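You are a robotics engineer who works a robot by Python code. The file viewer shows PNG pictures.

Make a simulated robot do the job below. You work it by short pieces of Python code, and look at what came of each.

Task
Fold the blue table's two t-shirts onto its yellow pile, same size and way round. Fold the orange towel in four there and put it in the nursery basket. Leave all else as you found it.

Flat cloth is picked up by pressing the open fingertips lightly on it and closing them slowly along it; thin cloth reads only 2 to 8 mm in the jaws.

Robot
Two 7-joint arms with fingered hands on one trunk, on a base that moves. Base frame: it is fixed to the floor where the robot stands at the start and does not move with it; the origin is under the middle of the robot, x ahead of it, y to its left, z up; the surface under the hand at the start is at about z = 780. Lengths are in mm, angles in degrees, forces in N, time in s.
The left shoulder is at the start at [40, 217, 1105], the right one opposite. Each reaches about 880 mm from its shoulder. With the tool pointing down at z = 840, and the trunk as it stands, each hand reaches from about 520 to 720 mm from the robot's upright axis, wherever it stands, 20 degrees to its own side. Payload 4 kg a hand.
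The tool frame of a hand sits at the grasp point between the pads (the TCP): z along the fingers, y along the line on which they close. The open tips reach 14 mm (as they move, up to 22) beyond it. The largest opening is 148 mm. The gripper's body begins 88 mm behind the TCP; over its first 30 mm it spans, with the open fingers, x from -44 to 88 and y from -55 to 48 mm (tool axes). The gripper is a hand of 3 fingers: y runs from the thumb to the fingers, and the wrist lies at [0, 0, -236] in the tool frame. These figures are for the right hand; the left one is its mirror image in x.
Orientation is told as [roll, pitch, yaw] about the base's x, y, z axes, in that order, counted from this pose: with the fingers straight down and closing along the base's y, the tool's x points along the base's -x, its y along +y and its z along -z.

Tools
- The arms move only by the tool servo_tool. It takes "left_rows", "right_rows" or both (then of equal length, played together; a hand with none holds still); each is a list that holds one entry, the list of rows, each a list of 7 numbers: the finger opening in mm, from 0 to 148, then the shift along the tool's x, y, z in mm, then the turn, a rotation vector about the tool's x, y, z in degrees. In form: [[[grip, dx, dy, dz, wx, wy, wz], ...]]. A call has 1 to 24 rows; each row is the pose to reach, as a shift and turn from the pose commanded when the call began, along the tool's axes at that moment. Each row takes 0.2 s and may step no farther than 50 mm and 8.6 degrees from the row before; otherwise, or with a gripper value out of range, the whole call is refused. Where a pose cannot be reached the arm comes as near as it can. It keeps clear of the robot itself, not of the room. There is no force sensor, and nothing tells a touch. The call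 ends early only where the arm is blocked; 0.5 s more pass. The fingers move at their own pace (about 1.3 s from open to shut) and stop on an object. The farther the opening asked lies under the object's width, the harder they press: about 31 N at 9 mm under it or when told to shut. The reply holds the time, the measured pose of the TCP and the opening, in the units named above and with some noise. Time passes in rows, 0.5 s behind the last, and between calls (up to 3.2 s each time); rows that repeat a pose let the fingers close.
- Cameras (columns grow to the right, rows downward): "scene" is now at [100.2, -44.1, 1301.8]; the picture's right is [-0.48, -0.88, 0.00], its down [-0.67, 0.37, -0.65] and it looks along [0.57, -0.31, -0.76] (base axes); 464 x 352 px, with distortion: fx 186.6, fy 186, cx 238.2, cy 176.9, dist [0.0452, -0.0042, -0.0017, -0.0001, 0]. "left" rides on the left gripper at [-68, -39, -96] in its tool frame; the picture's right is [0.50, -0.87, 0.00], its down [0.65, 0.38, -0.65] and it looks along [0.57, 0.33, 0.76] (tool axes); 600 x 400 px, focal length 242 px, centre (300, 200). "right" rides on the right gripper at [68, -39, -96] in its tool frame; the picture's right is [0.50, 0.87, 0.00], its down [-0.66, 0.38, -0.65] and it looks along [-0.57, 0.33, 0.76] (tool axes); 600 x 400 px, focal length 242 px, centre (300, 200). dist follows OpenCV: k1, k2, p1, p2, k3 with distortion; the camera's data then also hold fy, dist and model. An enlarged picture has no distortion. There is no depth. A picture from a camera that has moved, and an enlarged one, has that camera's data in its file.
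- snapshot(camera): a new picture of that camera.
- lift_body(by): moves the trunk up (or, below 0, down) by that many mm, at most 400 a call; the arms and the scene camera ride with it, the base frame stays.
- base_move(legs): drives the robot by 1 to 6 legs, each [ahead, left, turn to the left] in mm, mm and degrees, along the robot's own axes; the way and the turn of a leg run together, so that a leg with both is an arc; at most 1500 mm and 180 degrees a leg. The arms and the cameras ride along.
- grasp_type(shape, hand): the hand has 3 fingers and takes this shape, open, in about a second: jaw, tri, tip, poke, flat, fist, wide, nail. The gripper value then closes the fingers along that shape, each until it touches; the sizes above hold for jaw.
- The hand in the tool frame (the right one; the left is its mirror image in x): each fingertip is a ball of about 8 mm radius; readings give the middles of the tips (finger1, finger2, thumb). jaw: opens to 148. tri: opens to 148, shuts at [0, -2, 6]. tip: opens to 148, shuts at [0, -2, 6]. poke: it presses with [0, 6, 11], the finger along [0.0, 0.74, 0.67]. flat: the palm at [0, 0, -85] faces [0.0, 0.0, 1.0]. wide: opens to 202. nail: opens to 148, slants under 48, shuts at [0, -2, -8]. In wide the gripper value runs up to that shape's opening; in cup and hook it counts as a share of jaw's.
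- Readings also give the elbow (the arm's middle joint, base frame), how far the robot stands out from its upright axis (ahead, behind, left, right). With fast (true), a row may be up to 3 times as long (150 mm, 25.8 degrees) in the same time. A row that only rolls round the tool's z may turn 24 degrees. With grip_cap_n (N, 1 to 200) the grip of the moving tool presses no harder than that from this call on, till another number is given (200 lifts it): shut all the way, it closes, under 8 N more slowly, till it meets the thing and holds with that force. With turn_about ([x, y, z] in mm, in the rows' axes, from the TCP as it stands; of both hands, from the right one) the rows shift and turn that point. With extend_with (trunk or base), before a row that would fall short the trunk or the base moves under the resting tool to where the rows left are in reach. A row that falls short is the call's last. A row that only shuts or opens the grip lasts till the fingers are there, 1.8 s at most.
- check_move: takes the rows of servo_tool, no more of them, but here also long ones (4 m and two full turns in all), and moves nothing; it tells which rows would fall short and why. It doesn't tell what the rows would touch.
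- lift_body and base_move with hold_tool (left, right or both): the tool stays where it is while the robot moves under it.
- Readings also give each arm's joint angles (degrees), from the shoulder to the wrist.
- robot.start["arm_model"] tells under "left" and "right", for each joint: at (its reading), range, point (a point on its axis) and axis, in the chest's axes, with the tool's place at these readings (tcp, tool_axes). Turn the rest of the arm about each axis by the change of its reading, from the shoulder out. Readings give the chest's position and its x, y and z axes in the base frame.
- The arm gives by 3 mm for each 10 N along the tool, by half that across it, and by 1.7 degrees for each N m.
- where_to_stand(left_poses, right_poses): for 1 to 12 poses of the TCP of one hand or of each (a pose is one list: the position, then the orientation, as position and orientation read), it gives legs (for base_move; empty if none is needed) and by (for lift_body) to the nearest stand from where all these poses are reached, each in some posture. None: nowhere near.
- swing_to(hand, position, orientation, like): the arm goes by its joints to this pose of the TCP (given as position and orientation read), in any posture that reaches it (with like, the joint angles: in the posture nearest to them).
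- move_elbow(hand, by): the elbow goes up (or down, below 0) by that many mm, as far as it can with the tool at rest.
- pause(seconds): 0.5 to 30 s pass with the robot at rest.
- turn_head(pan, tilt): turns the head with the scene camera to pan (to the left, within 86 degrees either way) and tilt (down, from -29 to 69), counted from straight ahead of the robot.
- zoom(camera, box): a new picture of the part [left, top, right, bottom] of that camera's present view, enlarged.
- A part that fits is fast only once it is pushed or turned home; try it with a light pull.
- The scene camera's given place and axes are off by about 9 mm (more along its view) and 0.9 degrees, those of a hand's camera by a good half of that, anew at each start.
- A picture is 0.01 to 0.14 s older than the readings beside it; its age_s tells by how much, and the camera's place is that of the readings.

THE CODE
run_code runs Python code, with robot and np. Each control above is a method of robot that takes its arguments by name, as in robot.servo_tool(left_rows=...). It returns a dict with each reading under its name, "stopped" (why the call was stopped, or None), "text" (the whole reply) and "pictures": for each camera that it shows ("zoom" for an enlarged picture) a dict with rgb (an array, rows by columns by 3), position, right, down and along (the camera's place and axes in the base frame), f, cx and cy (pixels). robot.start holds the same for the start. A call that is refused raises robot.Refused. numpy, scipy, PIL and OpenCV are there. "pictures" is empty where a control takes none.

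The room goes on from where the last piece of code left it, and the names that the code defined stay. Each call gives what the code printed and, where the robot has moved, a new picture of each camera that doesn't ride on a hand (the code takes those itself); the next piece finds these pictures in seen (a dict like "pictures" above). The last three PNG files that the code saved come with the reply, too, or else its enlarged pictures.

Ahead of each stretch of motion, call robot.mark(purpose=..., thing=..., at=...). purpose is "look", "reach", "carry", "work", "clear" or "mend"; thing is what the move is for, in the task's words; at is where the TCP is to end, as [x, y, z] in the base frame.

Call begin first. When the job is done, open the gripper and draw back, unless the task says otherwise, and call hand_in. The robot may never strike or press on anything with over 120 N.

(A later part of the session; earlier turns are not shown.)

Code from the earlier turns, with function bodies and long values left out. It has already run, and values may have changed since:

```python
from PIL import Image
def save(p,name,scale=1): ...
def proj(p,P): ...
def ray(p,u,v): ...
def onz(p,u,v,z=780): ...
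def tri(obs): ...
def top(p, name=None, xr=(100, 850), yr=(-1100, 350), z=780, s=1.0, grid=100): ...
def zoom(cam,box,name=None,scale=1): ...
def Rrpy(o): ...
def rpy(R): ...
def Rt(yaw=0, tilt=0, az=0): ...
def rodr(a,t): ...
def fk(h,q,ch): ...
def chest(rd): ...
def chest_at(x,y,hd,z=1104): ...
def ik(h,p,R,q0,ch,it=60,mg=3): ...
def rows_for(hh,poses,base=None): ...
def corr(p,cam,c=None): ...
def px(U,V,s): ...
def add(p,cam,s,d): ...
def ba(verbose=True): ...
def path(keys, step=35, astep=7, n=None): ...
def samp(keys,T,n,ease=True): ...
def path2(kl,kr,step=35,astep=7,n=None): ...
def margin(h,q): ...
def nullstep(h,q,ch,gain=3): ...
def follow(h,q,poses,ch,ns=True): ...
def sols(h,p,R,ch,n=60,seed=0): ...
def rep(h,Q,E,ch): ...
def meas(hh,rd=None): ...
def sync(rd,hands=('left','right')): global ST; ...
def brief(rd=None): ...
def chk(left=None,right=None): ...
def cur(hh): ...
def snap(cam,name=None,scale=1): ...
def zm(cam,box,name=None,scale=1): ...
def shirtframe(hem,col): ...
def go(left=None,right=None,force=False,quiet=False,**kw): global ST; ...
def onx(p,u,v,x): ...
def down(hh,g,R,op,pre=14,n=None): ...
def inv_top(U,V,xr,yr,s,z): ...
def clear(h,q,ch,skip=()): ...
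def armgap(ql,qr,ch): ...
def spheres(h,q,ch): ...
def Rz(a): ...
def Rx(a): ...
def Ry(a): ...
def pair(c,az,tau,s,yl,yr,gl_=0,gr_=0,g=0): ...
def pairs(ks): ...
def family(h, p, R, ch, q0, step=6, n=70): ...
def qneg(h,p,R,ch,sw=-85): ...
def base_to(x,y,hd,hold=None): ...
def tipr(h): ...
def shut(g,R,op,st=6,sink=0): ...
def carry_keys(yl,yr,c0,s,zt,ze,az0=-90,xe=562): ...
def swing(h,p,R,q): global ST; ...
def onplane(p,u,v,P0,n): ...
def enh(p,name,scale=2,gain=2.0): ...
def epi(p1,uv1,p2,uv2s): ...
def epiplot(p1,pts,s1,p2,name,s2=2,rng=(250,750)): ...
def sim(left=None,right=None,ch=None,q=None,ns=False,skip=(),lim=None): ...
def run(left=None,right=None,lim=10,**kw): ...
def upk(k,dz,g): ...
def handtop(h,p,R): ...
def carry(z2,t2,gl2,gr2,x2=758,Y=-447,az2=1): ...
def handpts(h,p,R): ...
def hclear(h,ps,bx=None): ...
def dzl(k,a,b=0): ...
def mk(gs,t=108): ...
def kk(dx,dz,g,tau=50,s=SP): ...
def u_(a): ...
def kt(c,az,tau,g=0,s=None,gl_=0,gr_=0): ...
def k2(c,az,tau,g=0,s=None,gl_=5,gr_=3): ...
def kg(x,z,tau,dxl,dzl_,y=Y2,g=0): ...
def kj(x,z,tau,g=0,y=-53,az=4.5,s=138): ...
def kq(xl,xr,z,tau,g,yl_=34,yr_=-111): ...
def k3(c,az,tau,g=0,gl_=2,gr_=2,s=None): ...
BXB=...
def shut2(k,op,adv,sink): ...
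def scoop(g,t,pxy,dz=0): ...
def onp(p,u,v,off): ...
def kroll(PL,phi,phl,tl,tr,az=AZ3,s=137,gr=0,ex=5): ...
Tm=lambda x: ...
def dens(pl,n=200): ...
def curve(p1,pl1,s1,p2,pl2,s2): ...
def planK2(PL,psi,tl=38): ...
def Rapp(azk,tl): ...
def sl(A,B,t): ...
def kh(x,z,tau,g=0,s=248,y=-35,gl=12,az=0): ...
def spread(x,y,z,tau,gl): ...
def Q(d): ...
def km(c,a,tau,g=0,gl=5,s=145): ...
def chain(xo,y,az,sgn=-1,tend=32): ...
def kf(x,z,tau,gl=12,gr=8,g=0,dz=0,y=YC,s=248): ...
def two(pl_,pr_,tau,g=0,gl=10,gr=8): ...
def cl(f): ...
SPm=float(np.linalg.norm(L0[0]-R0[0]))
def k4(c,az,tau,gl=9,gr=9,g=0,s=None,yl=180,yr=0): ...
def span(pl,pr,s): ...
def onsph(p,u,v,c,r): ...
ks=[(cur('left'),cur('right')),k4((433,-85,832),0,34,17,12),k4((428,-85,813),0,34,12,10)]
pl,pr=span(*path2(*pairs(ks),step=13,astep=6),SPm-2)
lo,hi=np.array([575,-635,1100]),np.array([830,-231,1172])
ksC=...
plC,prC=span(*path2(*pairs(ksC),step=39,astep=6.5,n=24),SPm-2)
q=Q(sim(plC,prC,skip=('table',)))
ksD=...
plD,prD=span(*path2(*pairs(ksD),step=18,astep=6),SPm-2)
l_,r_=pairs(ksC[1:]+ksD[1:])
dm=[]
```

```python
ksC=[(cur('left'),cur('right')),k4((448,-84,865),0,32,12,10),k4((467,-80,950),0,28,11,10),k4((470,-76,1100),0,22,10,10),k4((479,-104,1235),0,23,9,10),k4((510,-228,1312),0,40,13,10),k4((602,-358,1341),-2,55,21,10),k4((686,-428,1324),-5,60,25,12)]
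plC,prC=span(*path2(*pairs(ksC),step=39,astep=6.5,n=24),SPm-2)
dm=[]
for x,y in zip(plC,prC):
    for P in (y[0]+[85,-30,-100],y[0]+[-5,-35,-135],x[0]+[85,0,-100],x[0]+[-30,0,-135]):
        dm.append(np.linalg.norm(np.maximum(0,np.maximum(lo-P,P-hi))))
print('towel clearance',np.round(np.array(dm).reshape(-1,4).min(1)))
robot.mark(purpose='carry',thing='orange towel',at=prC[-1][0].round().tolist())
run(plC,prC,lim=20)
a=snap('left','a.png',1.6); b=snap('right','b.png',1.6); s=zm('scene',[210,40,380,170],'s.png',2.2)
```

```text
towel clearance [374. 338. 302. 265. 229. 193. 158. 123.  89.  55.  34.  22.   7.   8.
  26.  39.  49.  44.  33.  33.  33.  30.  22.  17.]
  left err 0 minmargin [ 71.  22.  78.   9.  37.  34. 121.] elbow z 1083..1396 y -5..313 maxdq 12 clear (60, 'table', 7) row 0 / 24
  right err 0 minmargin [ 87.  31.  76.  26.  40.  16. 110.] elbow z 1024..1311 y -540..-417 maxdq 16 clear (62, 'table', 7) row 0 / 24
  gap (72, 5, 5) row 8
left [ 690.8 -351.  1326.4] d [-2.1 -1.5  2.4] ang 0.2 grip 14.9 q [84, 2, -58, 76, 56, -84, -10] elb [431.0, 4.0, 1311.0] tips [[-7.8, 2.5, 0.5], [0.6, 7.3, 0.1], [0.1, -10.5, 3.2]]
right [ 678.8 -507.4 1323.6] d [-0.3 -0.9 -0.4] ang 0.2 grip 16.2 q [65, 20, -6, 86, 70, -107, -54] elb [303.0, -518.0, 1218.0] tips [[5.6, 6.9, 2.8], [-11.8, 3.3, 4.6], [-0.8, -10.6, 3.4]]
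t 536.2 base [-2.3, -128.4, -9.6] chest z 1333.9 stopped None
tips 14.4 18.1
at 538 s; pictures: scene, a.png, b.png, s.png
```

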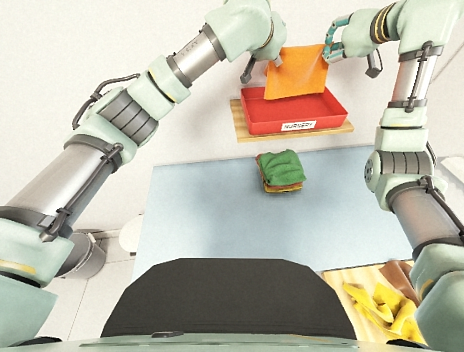

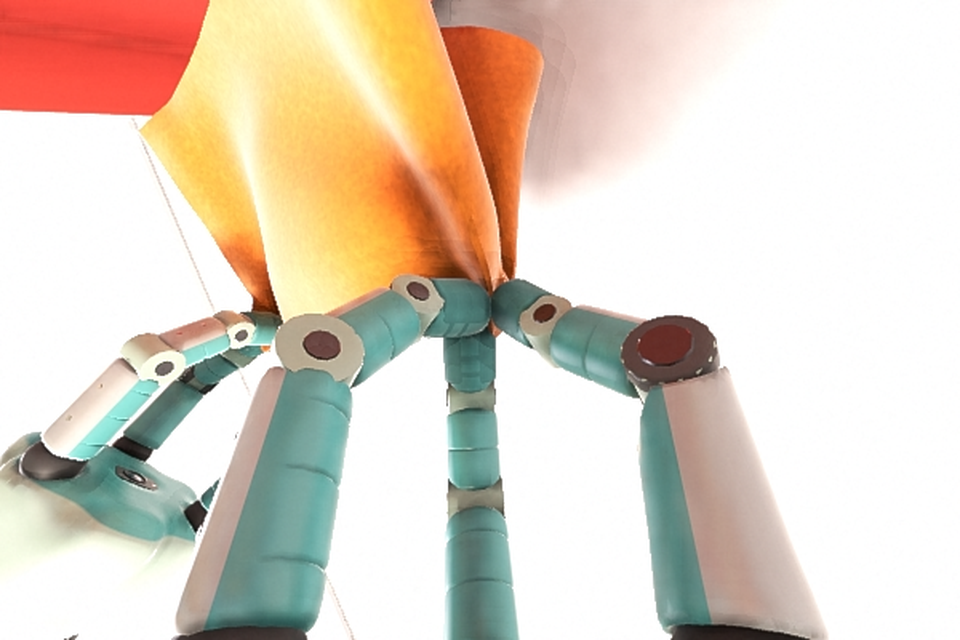

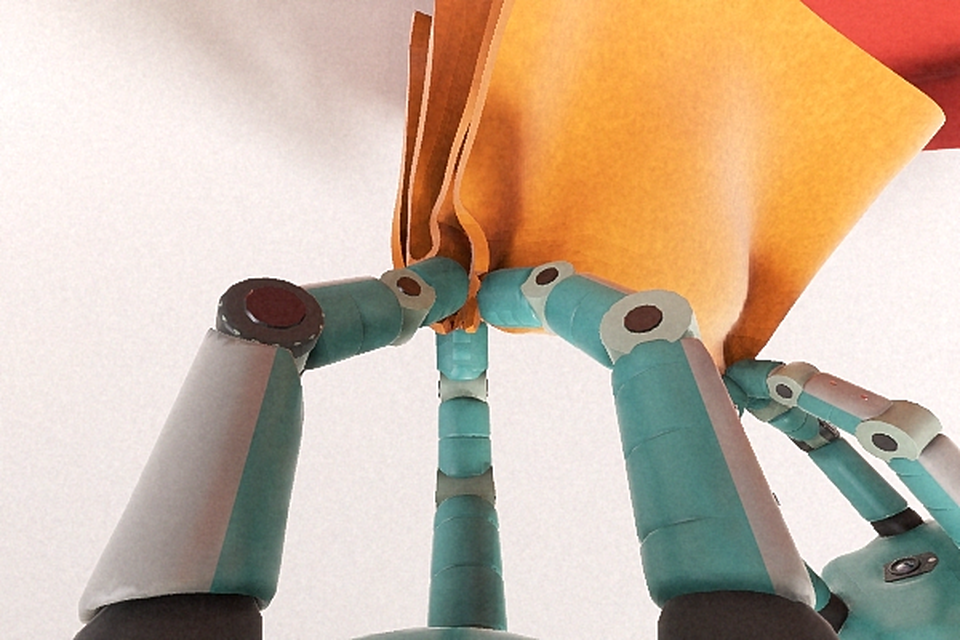

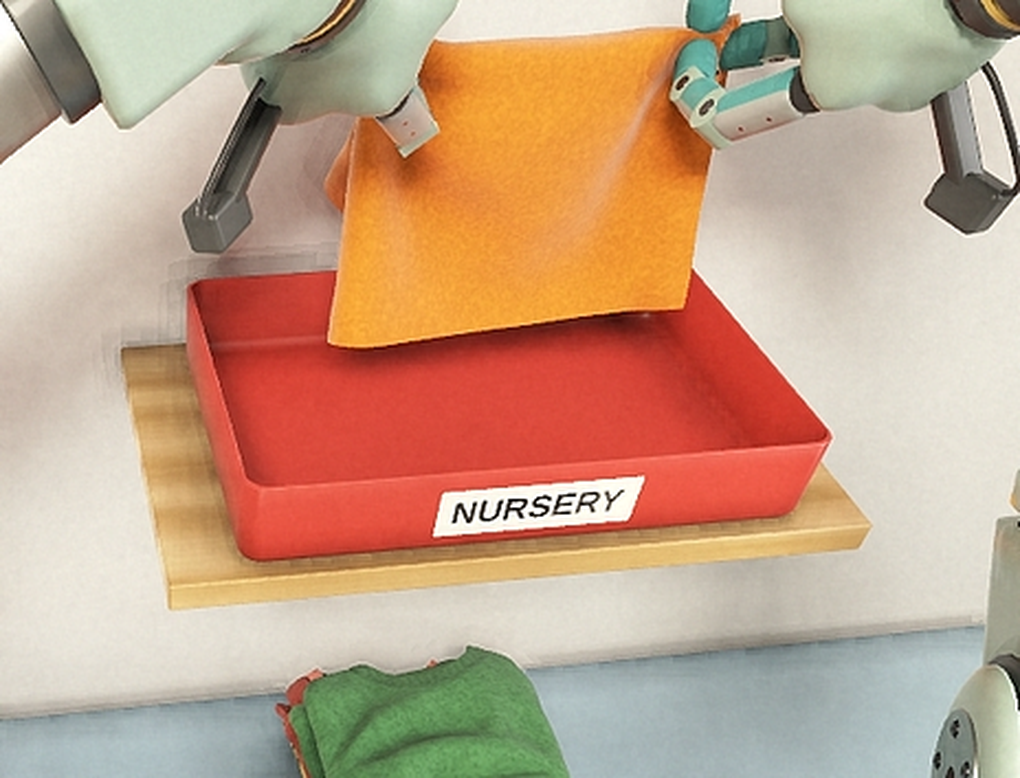

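```python
print('near-left',tri([(s,333/2.2,345/2.2),(b,944/1.6,120/1.6)]))
print('near-right',tri([(s,684/2.2,309/2.2),(a,139/1.6,131/1.6)]))
print('far-left',tri([(s,326/2.2,195/2.2),(a,541/1.6,52/1.6)]))
print('rim scene',[onz(s,u/2.2,v/2.2,1171).round() for u,v in ((190,284),(256,490),(831,437),(697,270),(330,271),(550,466))])
print('rim left cam',[onz(a,u/1.6,v/1.6,1171).round() for u,v in ((2,110),(150,115))])
print('rim right cam',[onz(b,u/1.6,v/1.6,1171).round() for u,v in ((928,150),(958,147))])
print('floor scene',[onz(s,u/2.2,v/2.2,1123).round() for u,v in ((225,348),(640,317),(745,440))], 'foot',[onz(s,u/2.2,v/2.2,1119).round() for u,v in ((250,560),(790,513))])
```

```text
near-left (array([ 672.5, -338.1, 1190. ]), array([0.4, 0.4]))
near-right (array([ 667.5, -535.3, 1199.7]), array([2.1, 2.1]))
far-left (array([ 761.7, -350.4, 1233.2]), array([3.8, 3.8]))
rim scene [array([ 787., -279., 1171.]), array([ 579., -277., 1171.]), array([ 577., -586., 1171.]), array([ 756., -595., 1171.]), array([ 790., -368., 1171.]), array([ 575., -430., 1171.])]
rim left cam [array([ 626., -593., 1171.]), array([ 691., -593., 1171.])]
rim right cam [array([ 704., -274., 1171.]), array([ 692., -275., 1171.])]
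floor scene [array([ 794., -304., 1123.]), array([ 790., -588., 1123.]), array([ 646., -593., 1123.])] foot [array([ 588., -279., 1119.]), array([ 581., -589., 1119.])]
at 538 s; pictures: none, as the robot has not moved
```

```python
BXB['front']=([572,-595,1118],[584,-272,1172]); BXB['leftw']=([575,-283,1118],[790,-272,1172]); BXB['rightw']=([575,-597,1118],[790,-586,1172]); BXB['back']=([782,-597,1118],[792,-272,1172])
ksD=[(cur('left'),cur('right')),k4((728,-432,1288),-7,63,25,13),k4((742,-433,1260),-7,64,25,14),k4((733,-433,1245),-6,64,25,13),k4((690,-433,1229),-4,59,24,11),k4((645,-433,1213),-2,52,23,9),k4((626,-433,1204),-1,44,22,7),k4((625,-433,1191),-1,31,22,5)]
plD,prD=span(*path2(*pairs(ksD),step=17,astep=5.5),SPm-2); print(len(plD))
print(sim(plD,prD,skip=('basket','shelf'))); hl,hr=hclear('left',plD,BXB),hclear('right',prD,BXB); print(hl,hr); print(chk(plD,prD))
if min([v[0] for v in hl.values()]+[v[0] for v in hr.values()])>=10:
    robot.mark(purpose='carry',thing='orange towel',at=prD[-1][0].round().tolist())
    go(plD,prD); print(tipr('left'),tipr('right'))
    a=snap('left','a.png',1.6); b=snap('right','b.png',1.6); s=zm('scene',[220,60,370,170],'s.png',2.2)
```

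```text
18
  left err 0 minmargin [ 87.  18.  85.  58.  91.  59. 146.] elbow z 1235..1307 y -34..2 maxdq 6 clear (40, 'wall', 6) row 5 / 18
  right err 0 minmargin [105.  40. 131.  52.  76.  31.  99.] elbow z 1155..1217 y -537..-500 maxdq 7 clear (61, 'wall', 6) row 5 / 18
  gap (79, 5, 5) row 16
{'left': array([  75.,   -5.,  -53.,   71.,   73., -105.,    4.]), 'right': array([  63.,   23.,  -16.,   80.,   88., -133.,  -35.])}
{'front': (3, 10, 20), 'leftw': (3, 10, 20), 'wall': (40, 5, 15)} {'front': (12, 8, 20), 'rightw': (17, 8, 20)}
every row is in reach
at 542 s; pictures: scene
```

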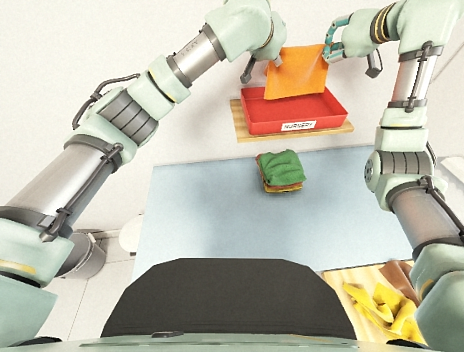

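```python
ksD=[(cur('left'),cur('right')),k4((728,-432,1288),-7,63,25,13),k4((742,-433,1260),-7,63,24,14,yl=176),k4((733,-433,1246),-6,61,23,13,yl=174),k4((690,-433,1233),-4,55,21,11,yl=174),k4((645,-433,1216),-2,49,21,9,yl=176),k4((626,-433,1205),-1,43,21,7,yl=178),k4((625,-433,1191),-1,31,21,5)]
plD,prD=span(*path2(*pairs(ksD),step=17,astep=5.5),SPm-2); print(len(plD))
print(sim(plD,prD,skip=('basket','shelf'))); hl,hr=hclear('left',plD,BXB),hclear('right',prD,BXB); print(hl,hr); print(chk(plD,prD))
if min([v[0] for v in hl.values()]+[v[0] for v in hr.values()])>=10:
    robot.mark(purpose='carry',thing='orange towel',at=prD[-1][0].round().tolist())
    go(plD,prD); print(tipr('left'),tipr('right'))
    a=snap('left','a.png',1.6); b=snap('right','b.png',1.6); s=zm('scene',[220,60,370,170],'s.png',2.2)
```

```text
18
  left err 0 minmargin [ 87.  18.  84.  58.  90.  59. 144.] elbow z 1250..1307 y -33..2 maxdq 6 clear (41, 'wall', 6) row 5 / 18
  right err 0 minmargin [105.  40. 132.  54.  76.  30. 100.] elbow z 1167..1217 y -534..-500 maxdq 6 clear (61, 'wall', 6) row 5 / 18
  gap (78, 5, 5) row 16
{'left': array([  76.,   -5.,  -55.,   71.,   74., -105.,    5.]), 'right': array([  63.,   23.,  -15.,   80.,   88., -134.,  -35.])}
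{'front': (17, 17, 9), 'leftw': (18, 11, 20), 'wall': (40, 5, 15)} {'front': (14, 16, 2), 'rightw': (26, 7, 20)}
every row is in reach
left [ 624.2 -356.3 1192.8] d [-2.2 -2.   1.8] ang 0.3 grip 14.7 q [76, -5, -54, 73, 74, -107, 7] elb [415.0, -32.0, 1263.0] tips [[-7.8, 2.5, 0.5], [-0.4, 6.6, -0.5], [0.1, -10.5, 3.2]]
right [ 623.3 -513.1 1190.4] d [-0.3 -1.4 -0.6] ang 0.4 grip 16.4 q [63, 23, -16, 81, 89, -134, -33] elb [289.0, -534.0, 1207.0] tips [[5.6, 6.9, 2.8], [-11.8, 2.6, 2.9], [-0.8, -10.6, 3.4]]
t 550.1 base [-2.3, -128.4, -9.6] chest z 1333.6 stopped None
13.8 17.9
at 552 s; pictures: scene, a.png, b.png, s.png
```

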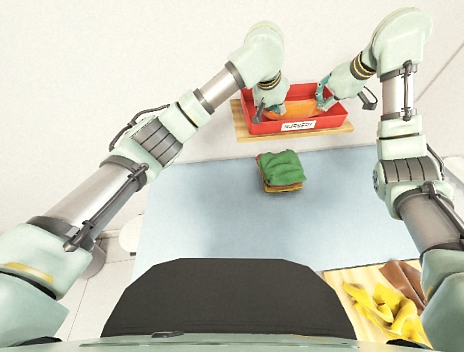

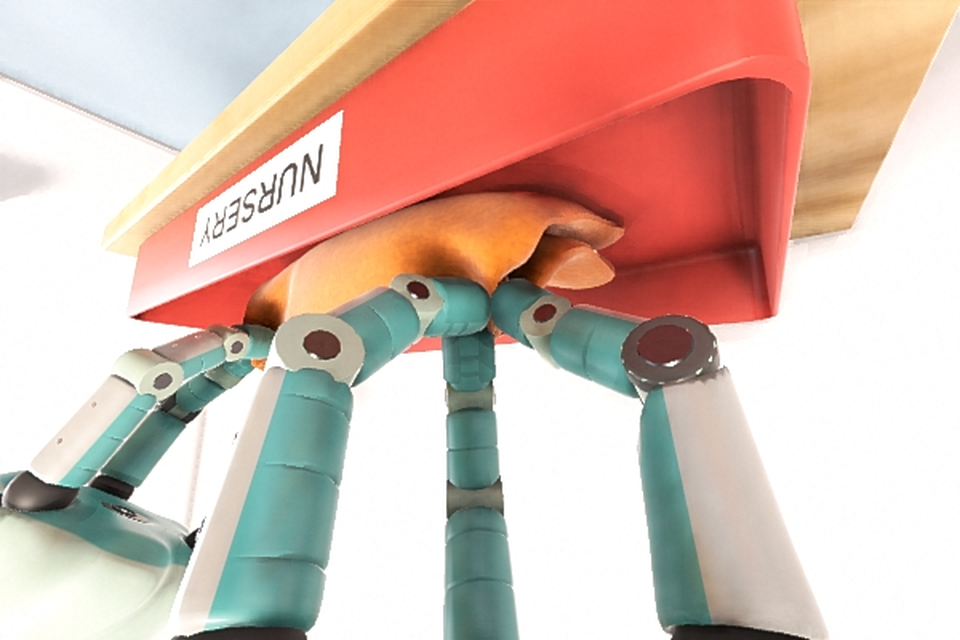

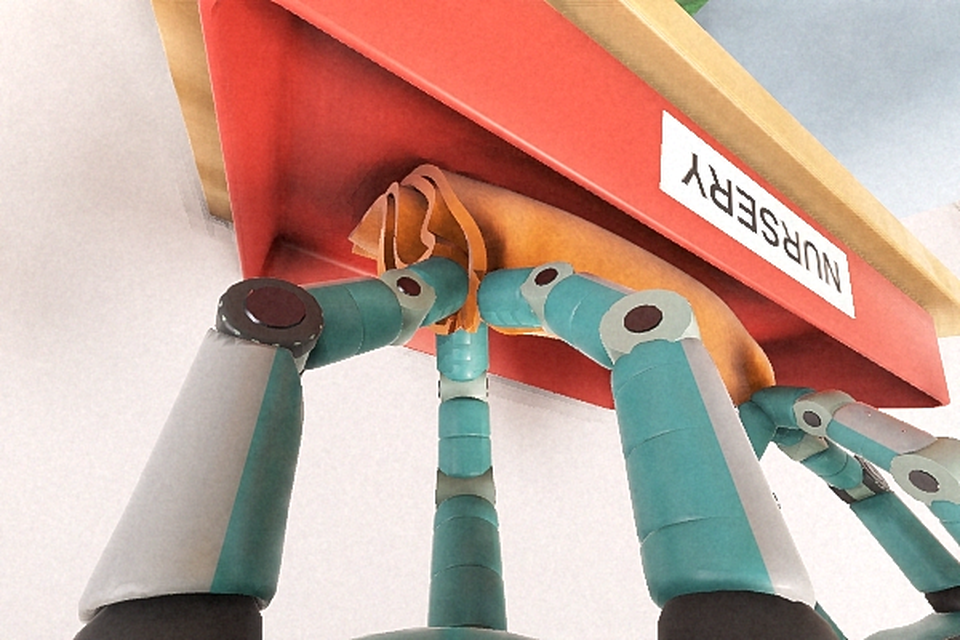

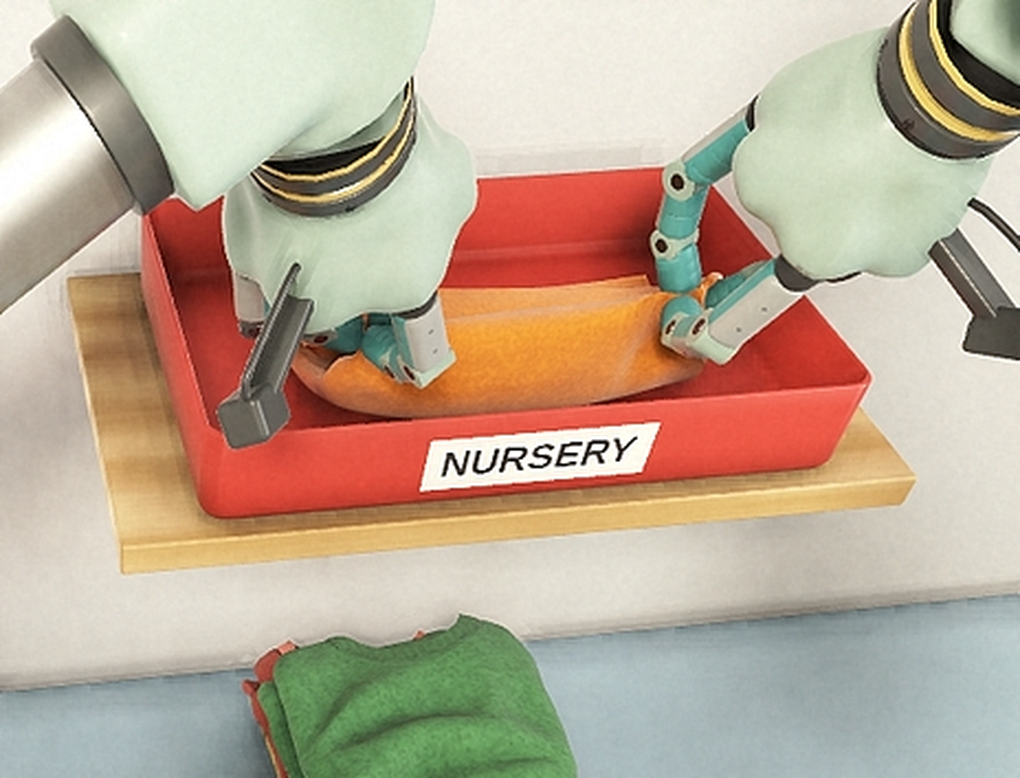

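```python
print('left bottom',[onz(a,623/1.6,233/1.6,z).round() for z in (1128,1134)],'left top',[onz(a,613/1.6,274/1.6,z).round() for z in (1138,1145)])
print('right top',tri([(s,647/2.2,276/2.2),(b,349/1.6,238/1.6)]),[onz(s,u/2.2,v/2.2,1140).round() for u,v in ((445,288),(550,285),(647,276),(650,288))])
bz=zm('right',[200,85,330,215],'bz.png',2); az_=zm('left',[290,100,410,200],'az.png',1.8)
```

```text
left bottom [array([ 726., -338., 1128.]), array([ 713., -334., 1134.])] left top [array([ 760., -355., 1138.]), array([ 739., -349., 1145.])]
right top (array([ 729.3, -552.5, 1136.2]), array([2.3, 2.3])) [array([ 733., -437., 1140.]), array([ 727., -495., 1140.]), array([ 727., -551., 1140.]), array([ 716., -548., 1140.])]
at 557 s; pictures: bz.png, az.png
```

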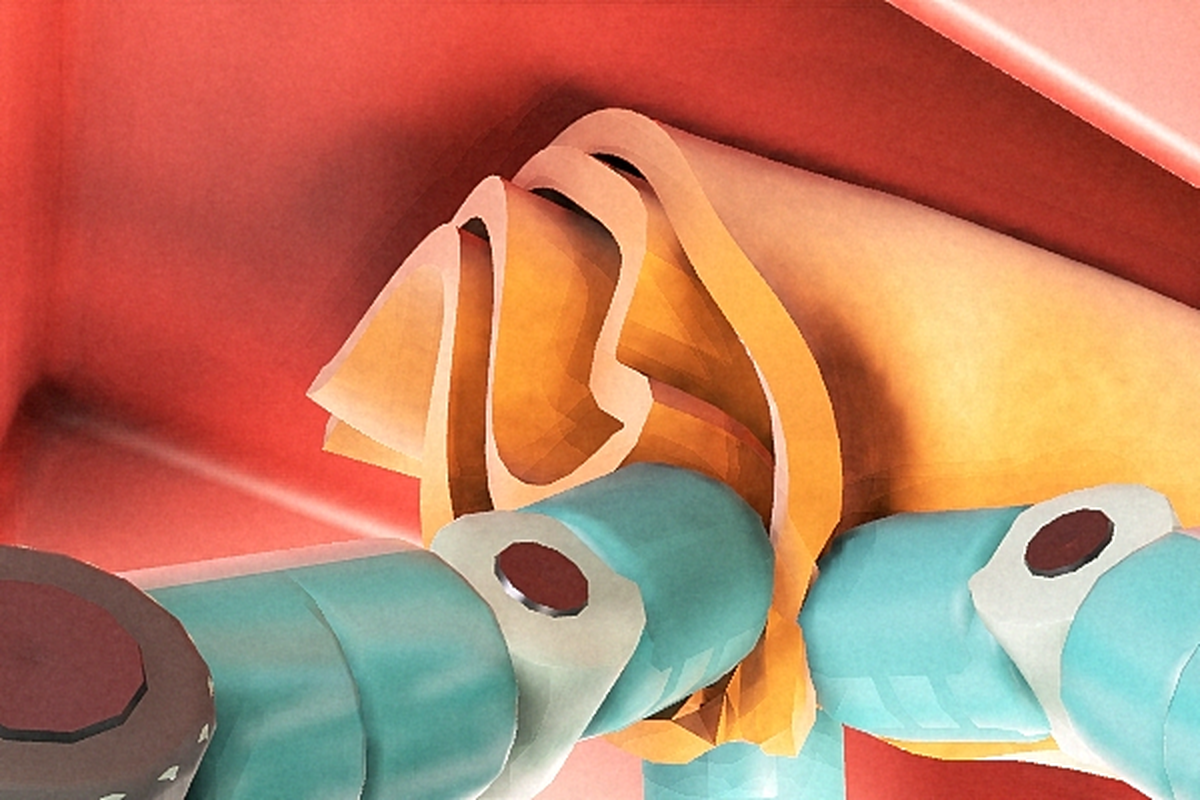

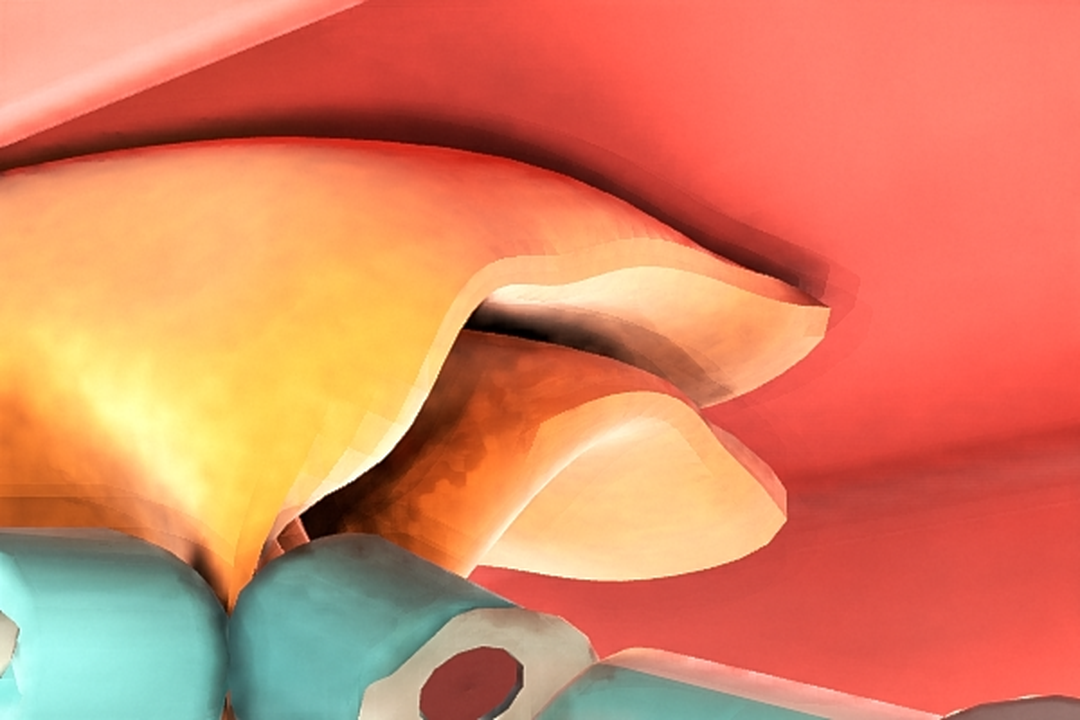

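```python
ks=[k4((626,-433,1192),-1,30,21,5,g=10),k4((627,-433,1194),-1,29,21,5,g=22),k4((627,-433,1197),-1,28,21,5,g=32),k4((623,-433,1204),-1,28,21,5,g=34,s=160),k4((614,-433,1216),-1,28,21,5,g=34,s=164),k4((603,-433,1232),-1,27,21,5,g=34,s=170),k4((592,-431,1254),-1,26,21,5,g=36,s=182),k4((582,-428,1274),-1,24,20,5,g=38,s=198),k4((577,-426,1284),-1,23,20,5,g=40,s=206)]
pl,pr=pairs(ks)
print(sim(pl,pr,skip=('basket','shelf'))); hl,hr=hclear('left',pl,BXB),hclear('right',pr,BXB); print(hl,hr); print(chk(pl,pr))
robot.mark(purpose='clear',thing='orange towel',at=pr[-1][0].round().tolist())
go(pl,pr)
a=snap('left','a.png',1.6); b=snap('right','b.png',1.6); s=zm('scene',[220,60,370,170],'s.png',2.2)
```

```text
left err 0 minmargin [ 83.  17.  93.  65.  63.  38. 149.] elbow z 1265..1330 y -40..-19 maxdq 7 clear (151, 'wall', 5) row 2 / 9
  right err 0 minmargin [ 90.  45. 116.  65.  42.  12. 138.] elbow z 1212..1305 y -579..-529 maxdq 7 clear (156, 'wall', 5) row 2 / 9
  gap (78, 5, 5) row 0
{'left': array([  87.,   -3.,  -51.,   75.,  101., -126.,   23.]), 'right': array([  80.,   32.,  -31.,   76.,  122., -152.,  -11.])}
{'front': (18, 0, 9), 'leftw': (21, 0, 14)} {'front': (16, 0, 3), 'rightw': (37, 0, 14)}
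every row is in reach
left [ 576.8 -324.8 1285.8] d [-2.  -1.8  1.8] ang 0.5 grip 40.5 q [87, -2, -52, 77, 101, -126, 25] elb [428.0, -15.0, 1335.0] tips [[-24.5, 14.0, 5.3], [24.7, 13.7, 5.9], [-0.4, -28.1, 6.6]]
right [ 574.6 -530.4 1283.9] d [-0.6 -1.4 -0.1] ang 0.4 grip 39.5 q [83, 36, -38, 78, 121, -142, -16] elb [270.0, -594.0, 1319.0] tips [[24.4, 13.9, 5.1], [-24.3, 14.5, 6.0], [0.1, -28.3, 6.5]]
t 562.9 base [-2.3, -128.4, -9.6] chest z 1334.9 stopped None
at 563 s; pictures: scene, a.png, b.png, s.png
```

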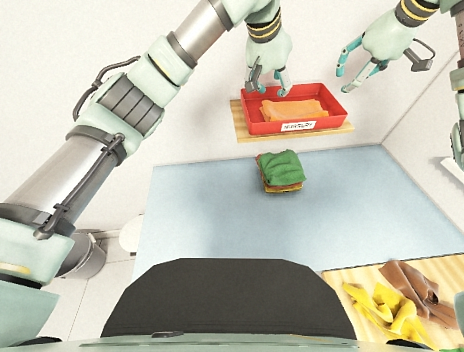

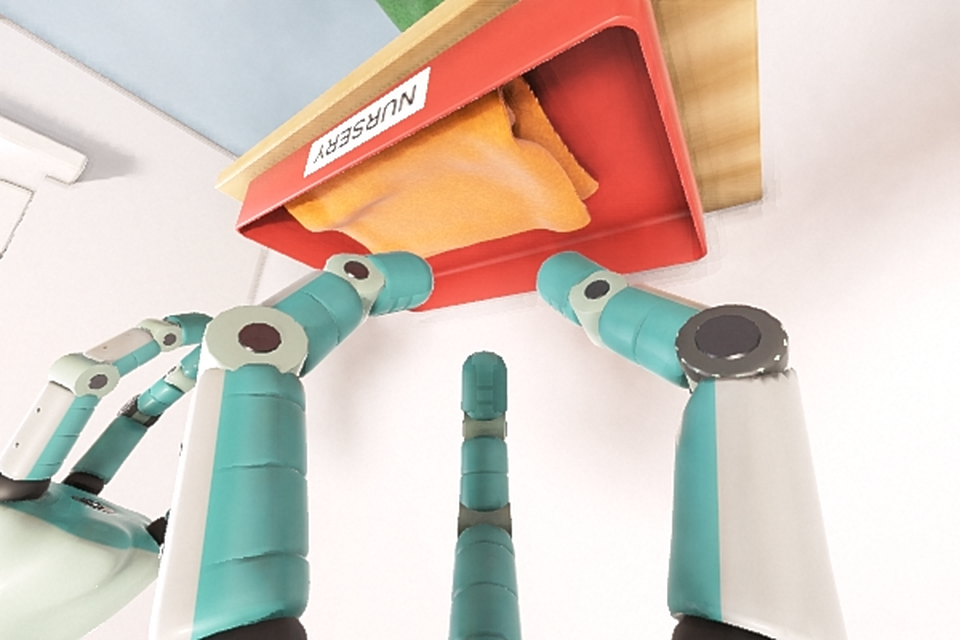

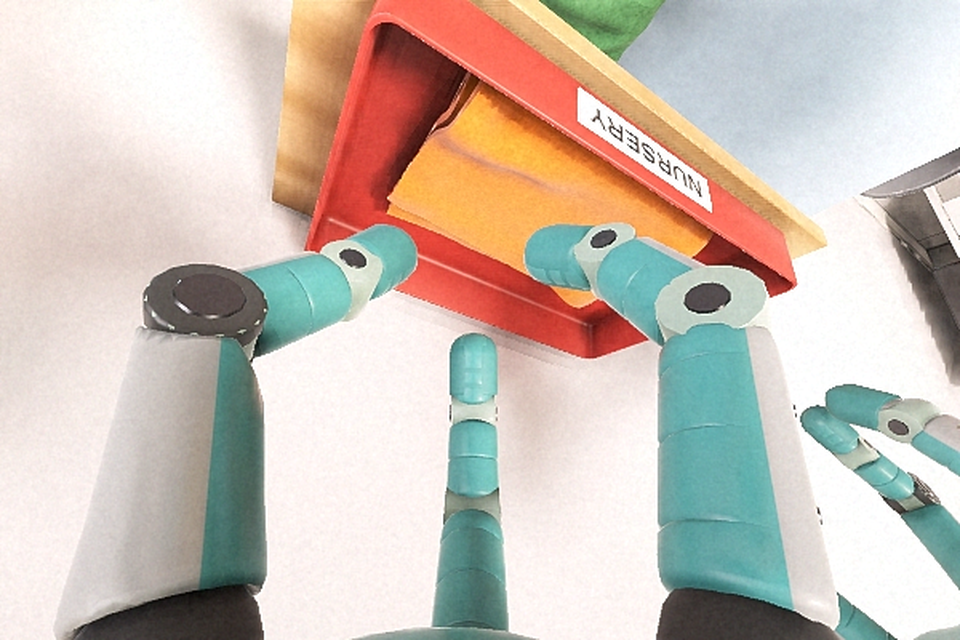

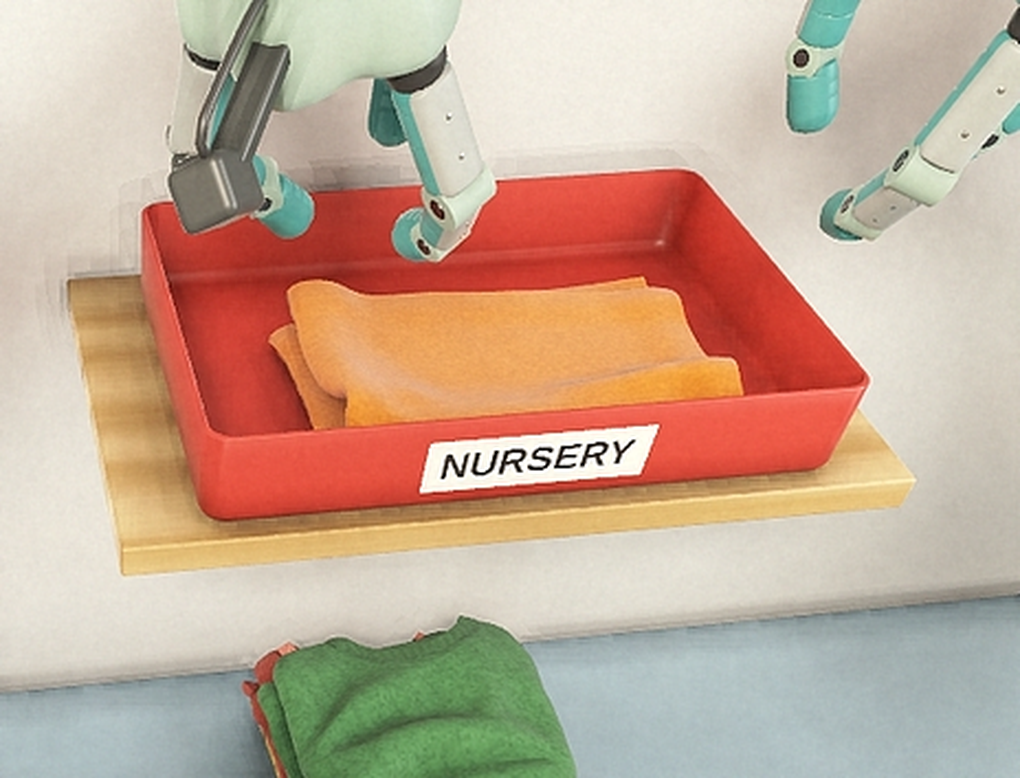

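```python
az_=zm('left',[160,20,400,180],'az.png',1.8); bz=zm('right',[220,20,480,200],'bz.png',1.8)
ims=[top(p_,None,xr=(550,820),yr=(-620,-250),z=1140,s=1.5,grid=50) for p_ in (a,b,s)]
Image.fromarray(np.vstack([np.hstack(ims[:2]),np.hstack([ims[2],ims[2]*0])])).save('t.png')
print('top-left',tri([(s,292/2.2,288/2.2),(a,590/1.6,224/1.6)]))
print('bottom-left',tri([(s,269/2.2,340/2.2),(a,598/1.6,187/1.6)]))
print('right inner',tri([(s,644/2.2,277/2.2),(b,388/1.6,212/1.6)]))
print('right outer',tri([(s,678/2.2,292/2.2),(b,388/1.6,199/1.6)]))
print('hump',tri([(s,737/2.2,362/2.2),(b,437/1.6,118/1.6)]))
```

```text
top-left (array([ 783.8, -365.3, 1117.8]), array([0.9, 0.9]))
bottom-left (array([ 748. , -344.4, 1109. ]), array([0.5, 0.5]))
right inner (array([ 723.5, -547.2, 1143.3]), array([0., 0.]))
right outer (array([ 698. , -552.6, 1150.7]), array([1.9, 1.9]))
hump (array([ 619.1, -547.1, 1156.5]), array([1., 1.]))
at 563 s; pictures: az.png, bz.png, t.png
```

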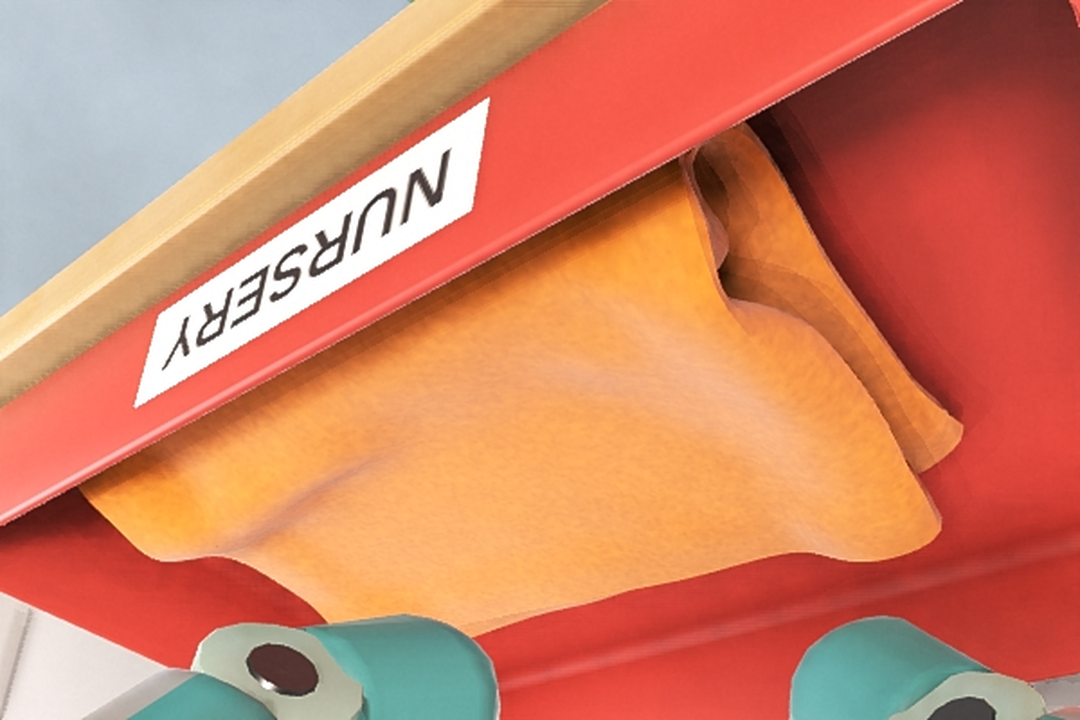

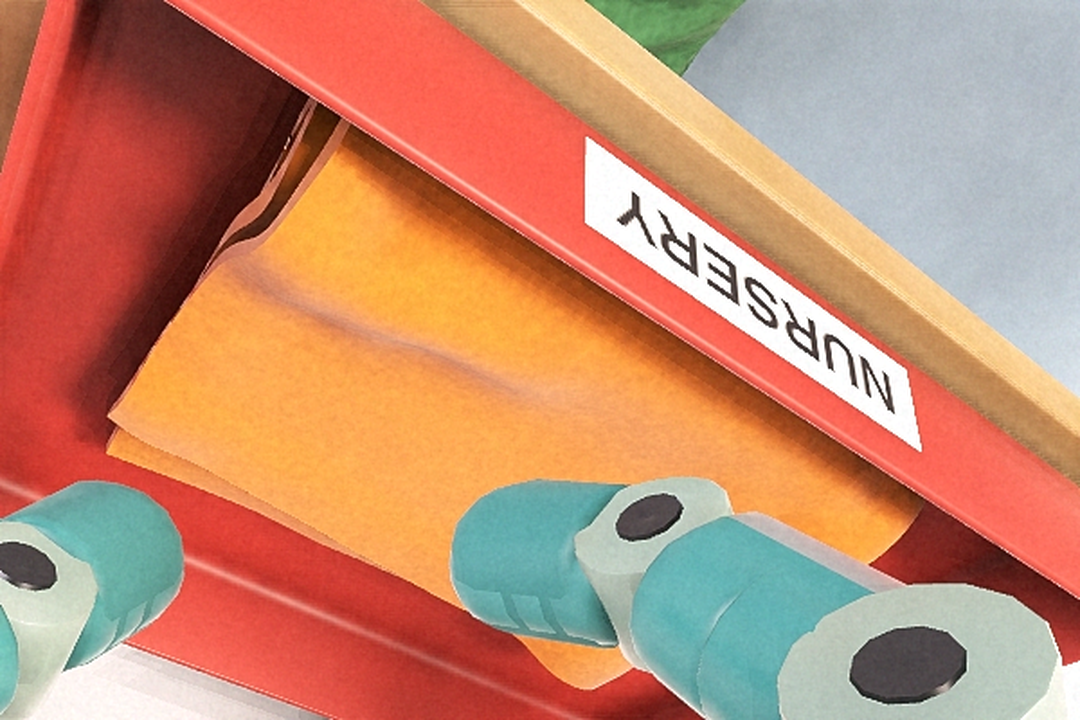

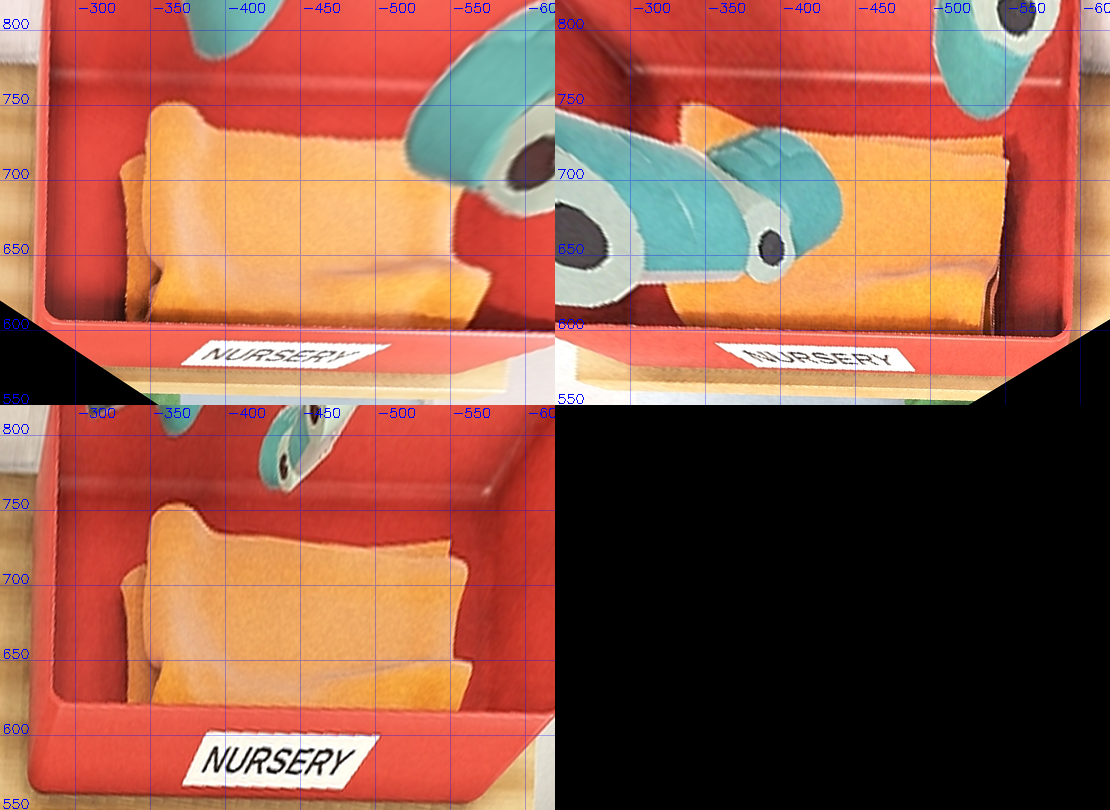

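```python
L0,R0=cur('left'),cur('right')
kl=[L0,(np.array([545,-235,1275.]),Rt(178,34,-38),55),(np.array([505,-110,1215.]),Rt(176,32,-34),70)]
kr=[R0,(np.array([530,-515,1280.]),Rt(0,32,5),55),(np.array([480,-495,1245.]),Rt(0,40,0),70)]
pl,pr=path2(kl,kr,step=32)
print(len(pl),sim(pl,pr)); print(hclear('left',pl,BXB),hclear('right',pr,BXB)); t=chk(pl,pr); print(t)
if 'every row is in reach' in t:
    robot.mark(purpose='clear',thing='orange towel',at=pr[-1][0].round().tolist())
    run(pl,pr,lim=20)
    s=snap('scene','s.png',2.2); sp=zm('scene',[240,135,320,205],'sp.png',2); sb=zm('scene',[225,70,365,150],'sb.png',2)
```

```text
left err 0 minmargin [ 84.  23.  90.  18.  50.  34. 129.] elbow z 1278..1328 y -1..203 maxdq 9 clear (93, 'basket', 6) row 1 / 9
  right err 0 minmargin [ 89.  60. 109.  21.  44.  23. 157.] elbow z 1240..1312 y -649..-599 maxdq 8 clear (96, 'basket', 6) row 0 / 9
  gap (138, 5, 5) row 0
9 {'left': array([  77.,   33.,  -55.,  126.,  113., -129.,   42.]), 'right': array([  61.,   49.,  -29.,  123.,  109., -130.,   -3.])}
{} {}
every row is in reach
  left err 0 minmargin [ 84.  23.  90.  18.  50.  34. 129.] elbow z 1278..1328 y -1..203 maxdq 9 clear (93, 'basket', 6) row 1 / 9
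  right err 0 minmargin [ 89.  60. 109.  21.  44.  23. 157.] elbow z 1240..1312 y -649..-599 maxdq 8 clear (96, 'basket', 6) row 0 / 9
  gap (138, 5, 5) row 0
left [ 503.  -110.5 1216.3] d [-2.  -0.5  1.3] ang 0.3 grip 69.3 q [79, 34, -57, 127, 113, -127, 43] elb [415.0, 208.0, 1289.0] tips [[-37.0, 21.2, 6.3], [36.4, 21.0, 6.0], [0.3, -42.8, 5.5]]
right [ 479.6 -495.7 1244.5] d [-0.4 -0.7 -0.5] ang 0.5 grip 68.7 q [62, 50, -30, 123, 109, -130, -3] elb [182.0, -651.0, 1243.0] tips [[36.0, 21.1, 6.4], [-36.0, 20.8, 5.8], [0.0, -43.1, 6.3]]
t 565.3 base [-2.3, -128.4, -9.6] chest z 1333.4 stopped None
tips 73.6 73.0
at 565 s; pictures: scene, s.png, sp.png, sb.png
```

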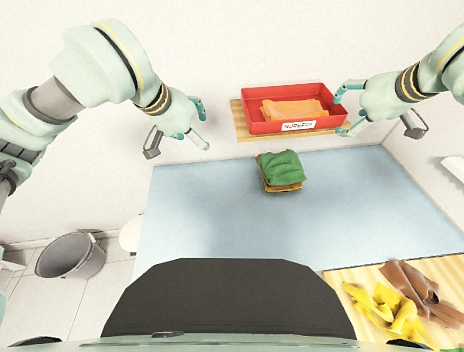

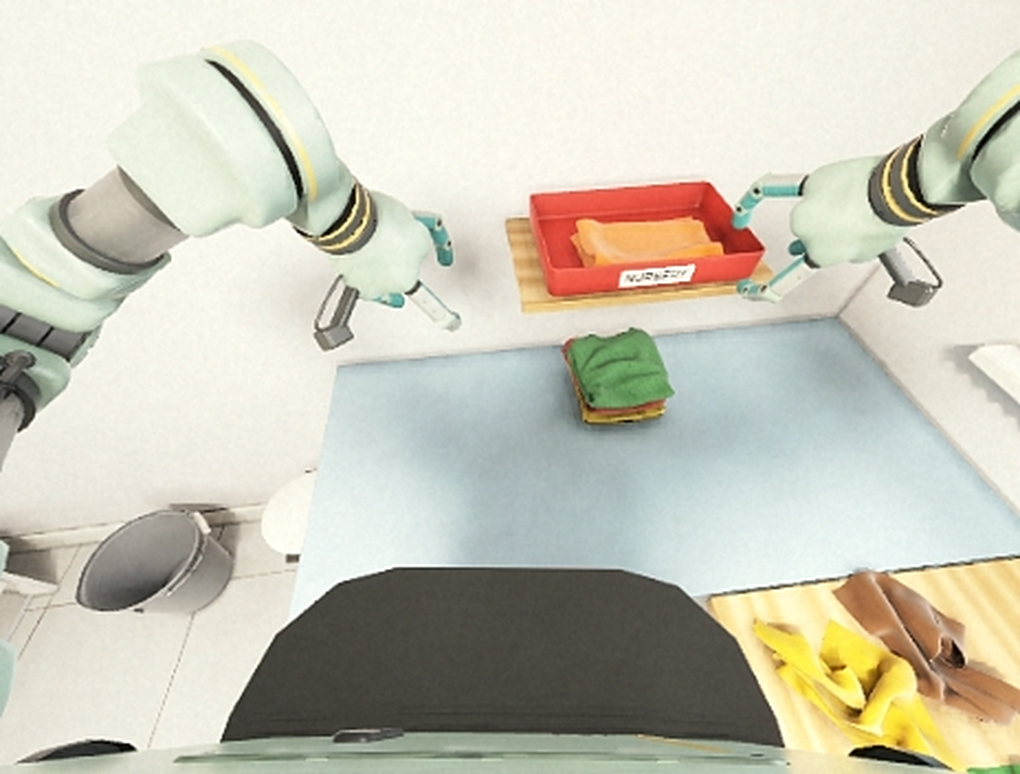

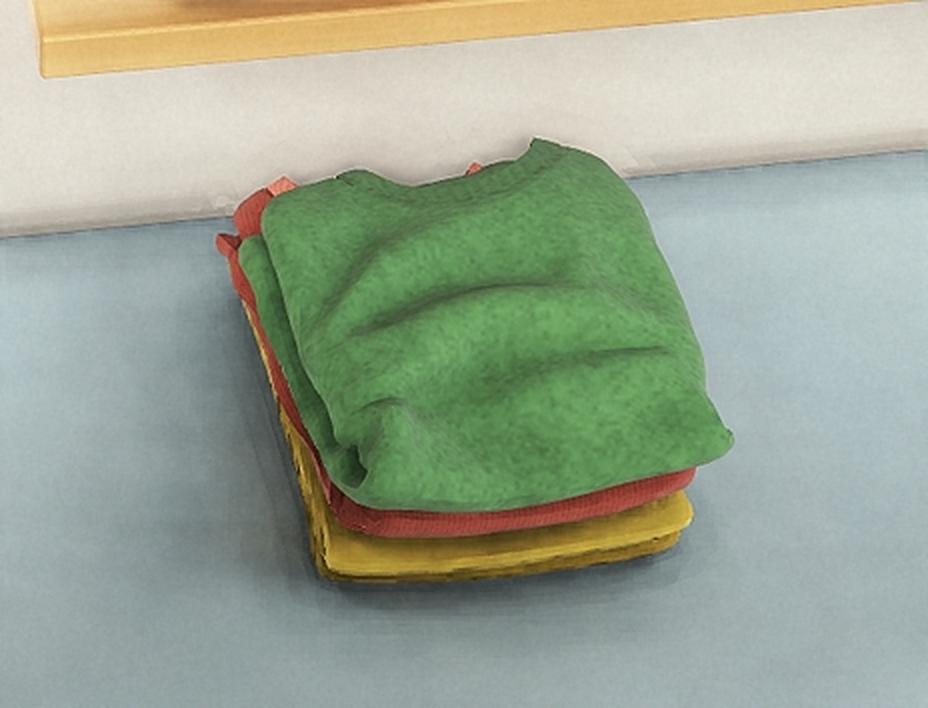

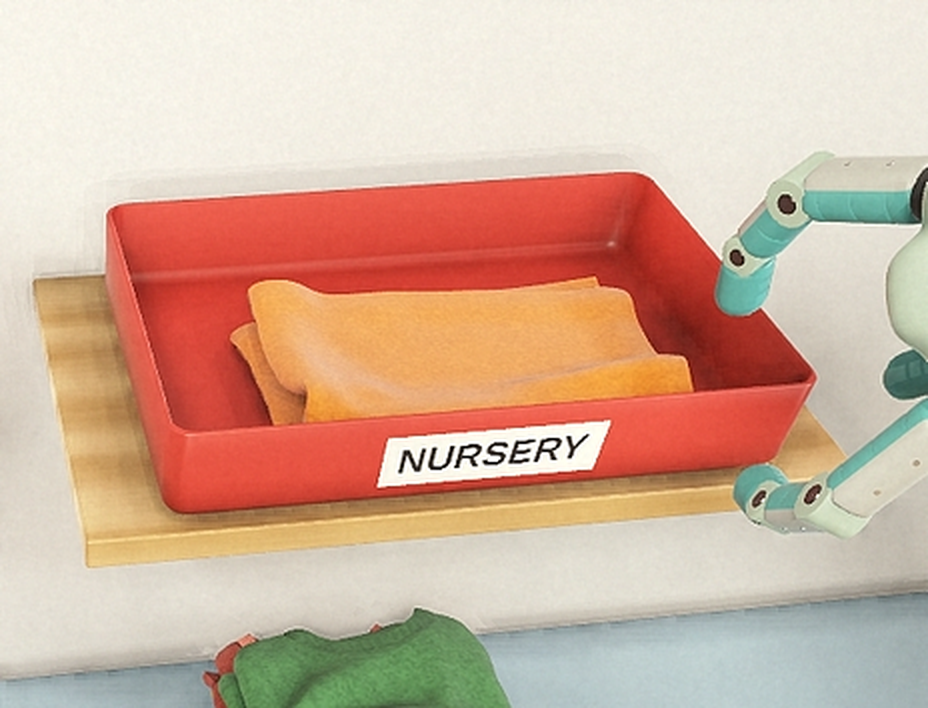

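```python
p0=robot.start['pictures']['scene']
try: p0c=corr(dict(p0),'scene')
except Exception as e: p0c=p0
ims=[top(p_,None,xr=(-150,850),yr=(-1100,250),z=785,s=0.55,grid=100) for p_ in (p0c,s)]
Image.fromarray(np.vstack(ims)).save('t.png')
```

```text
at 565 s; pictures: t.png
```

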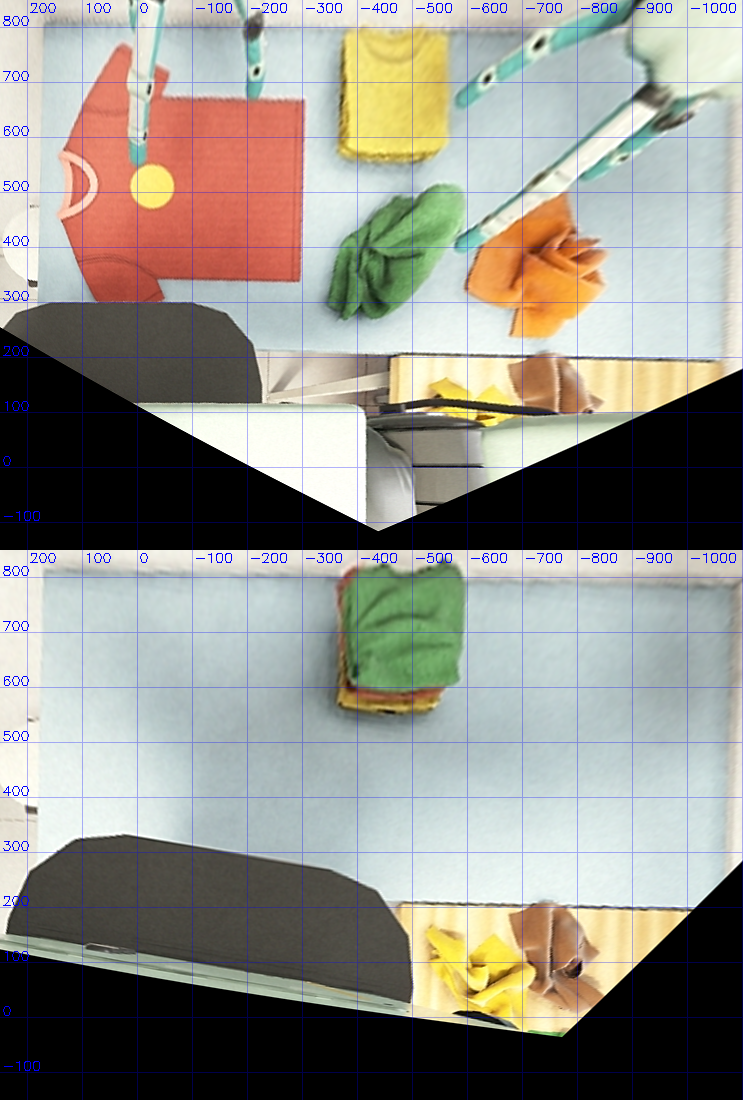

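Request:
hand_in()

```text
Handed in.
```

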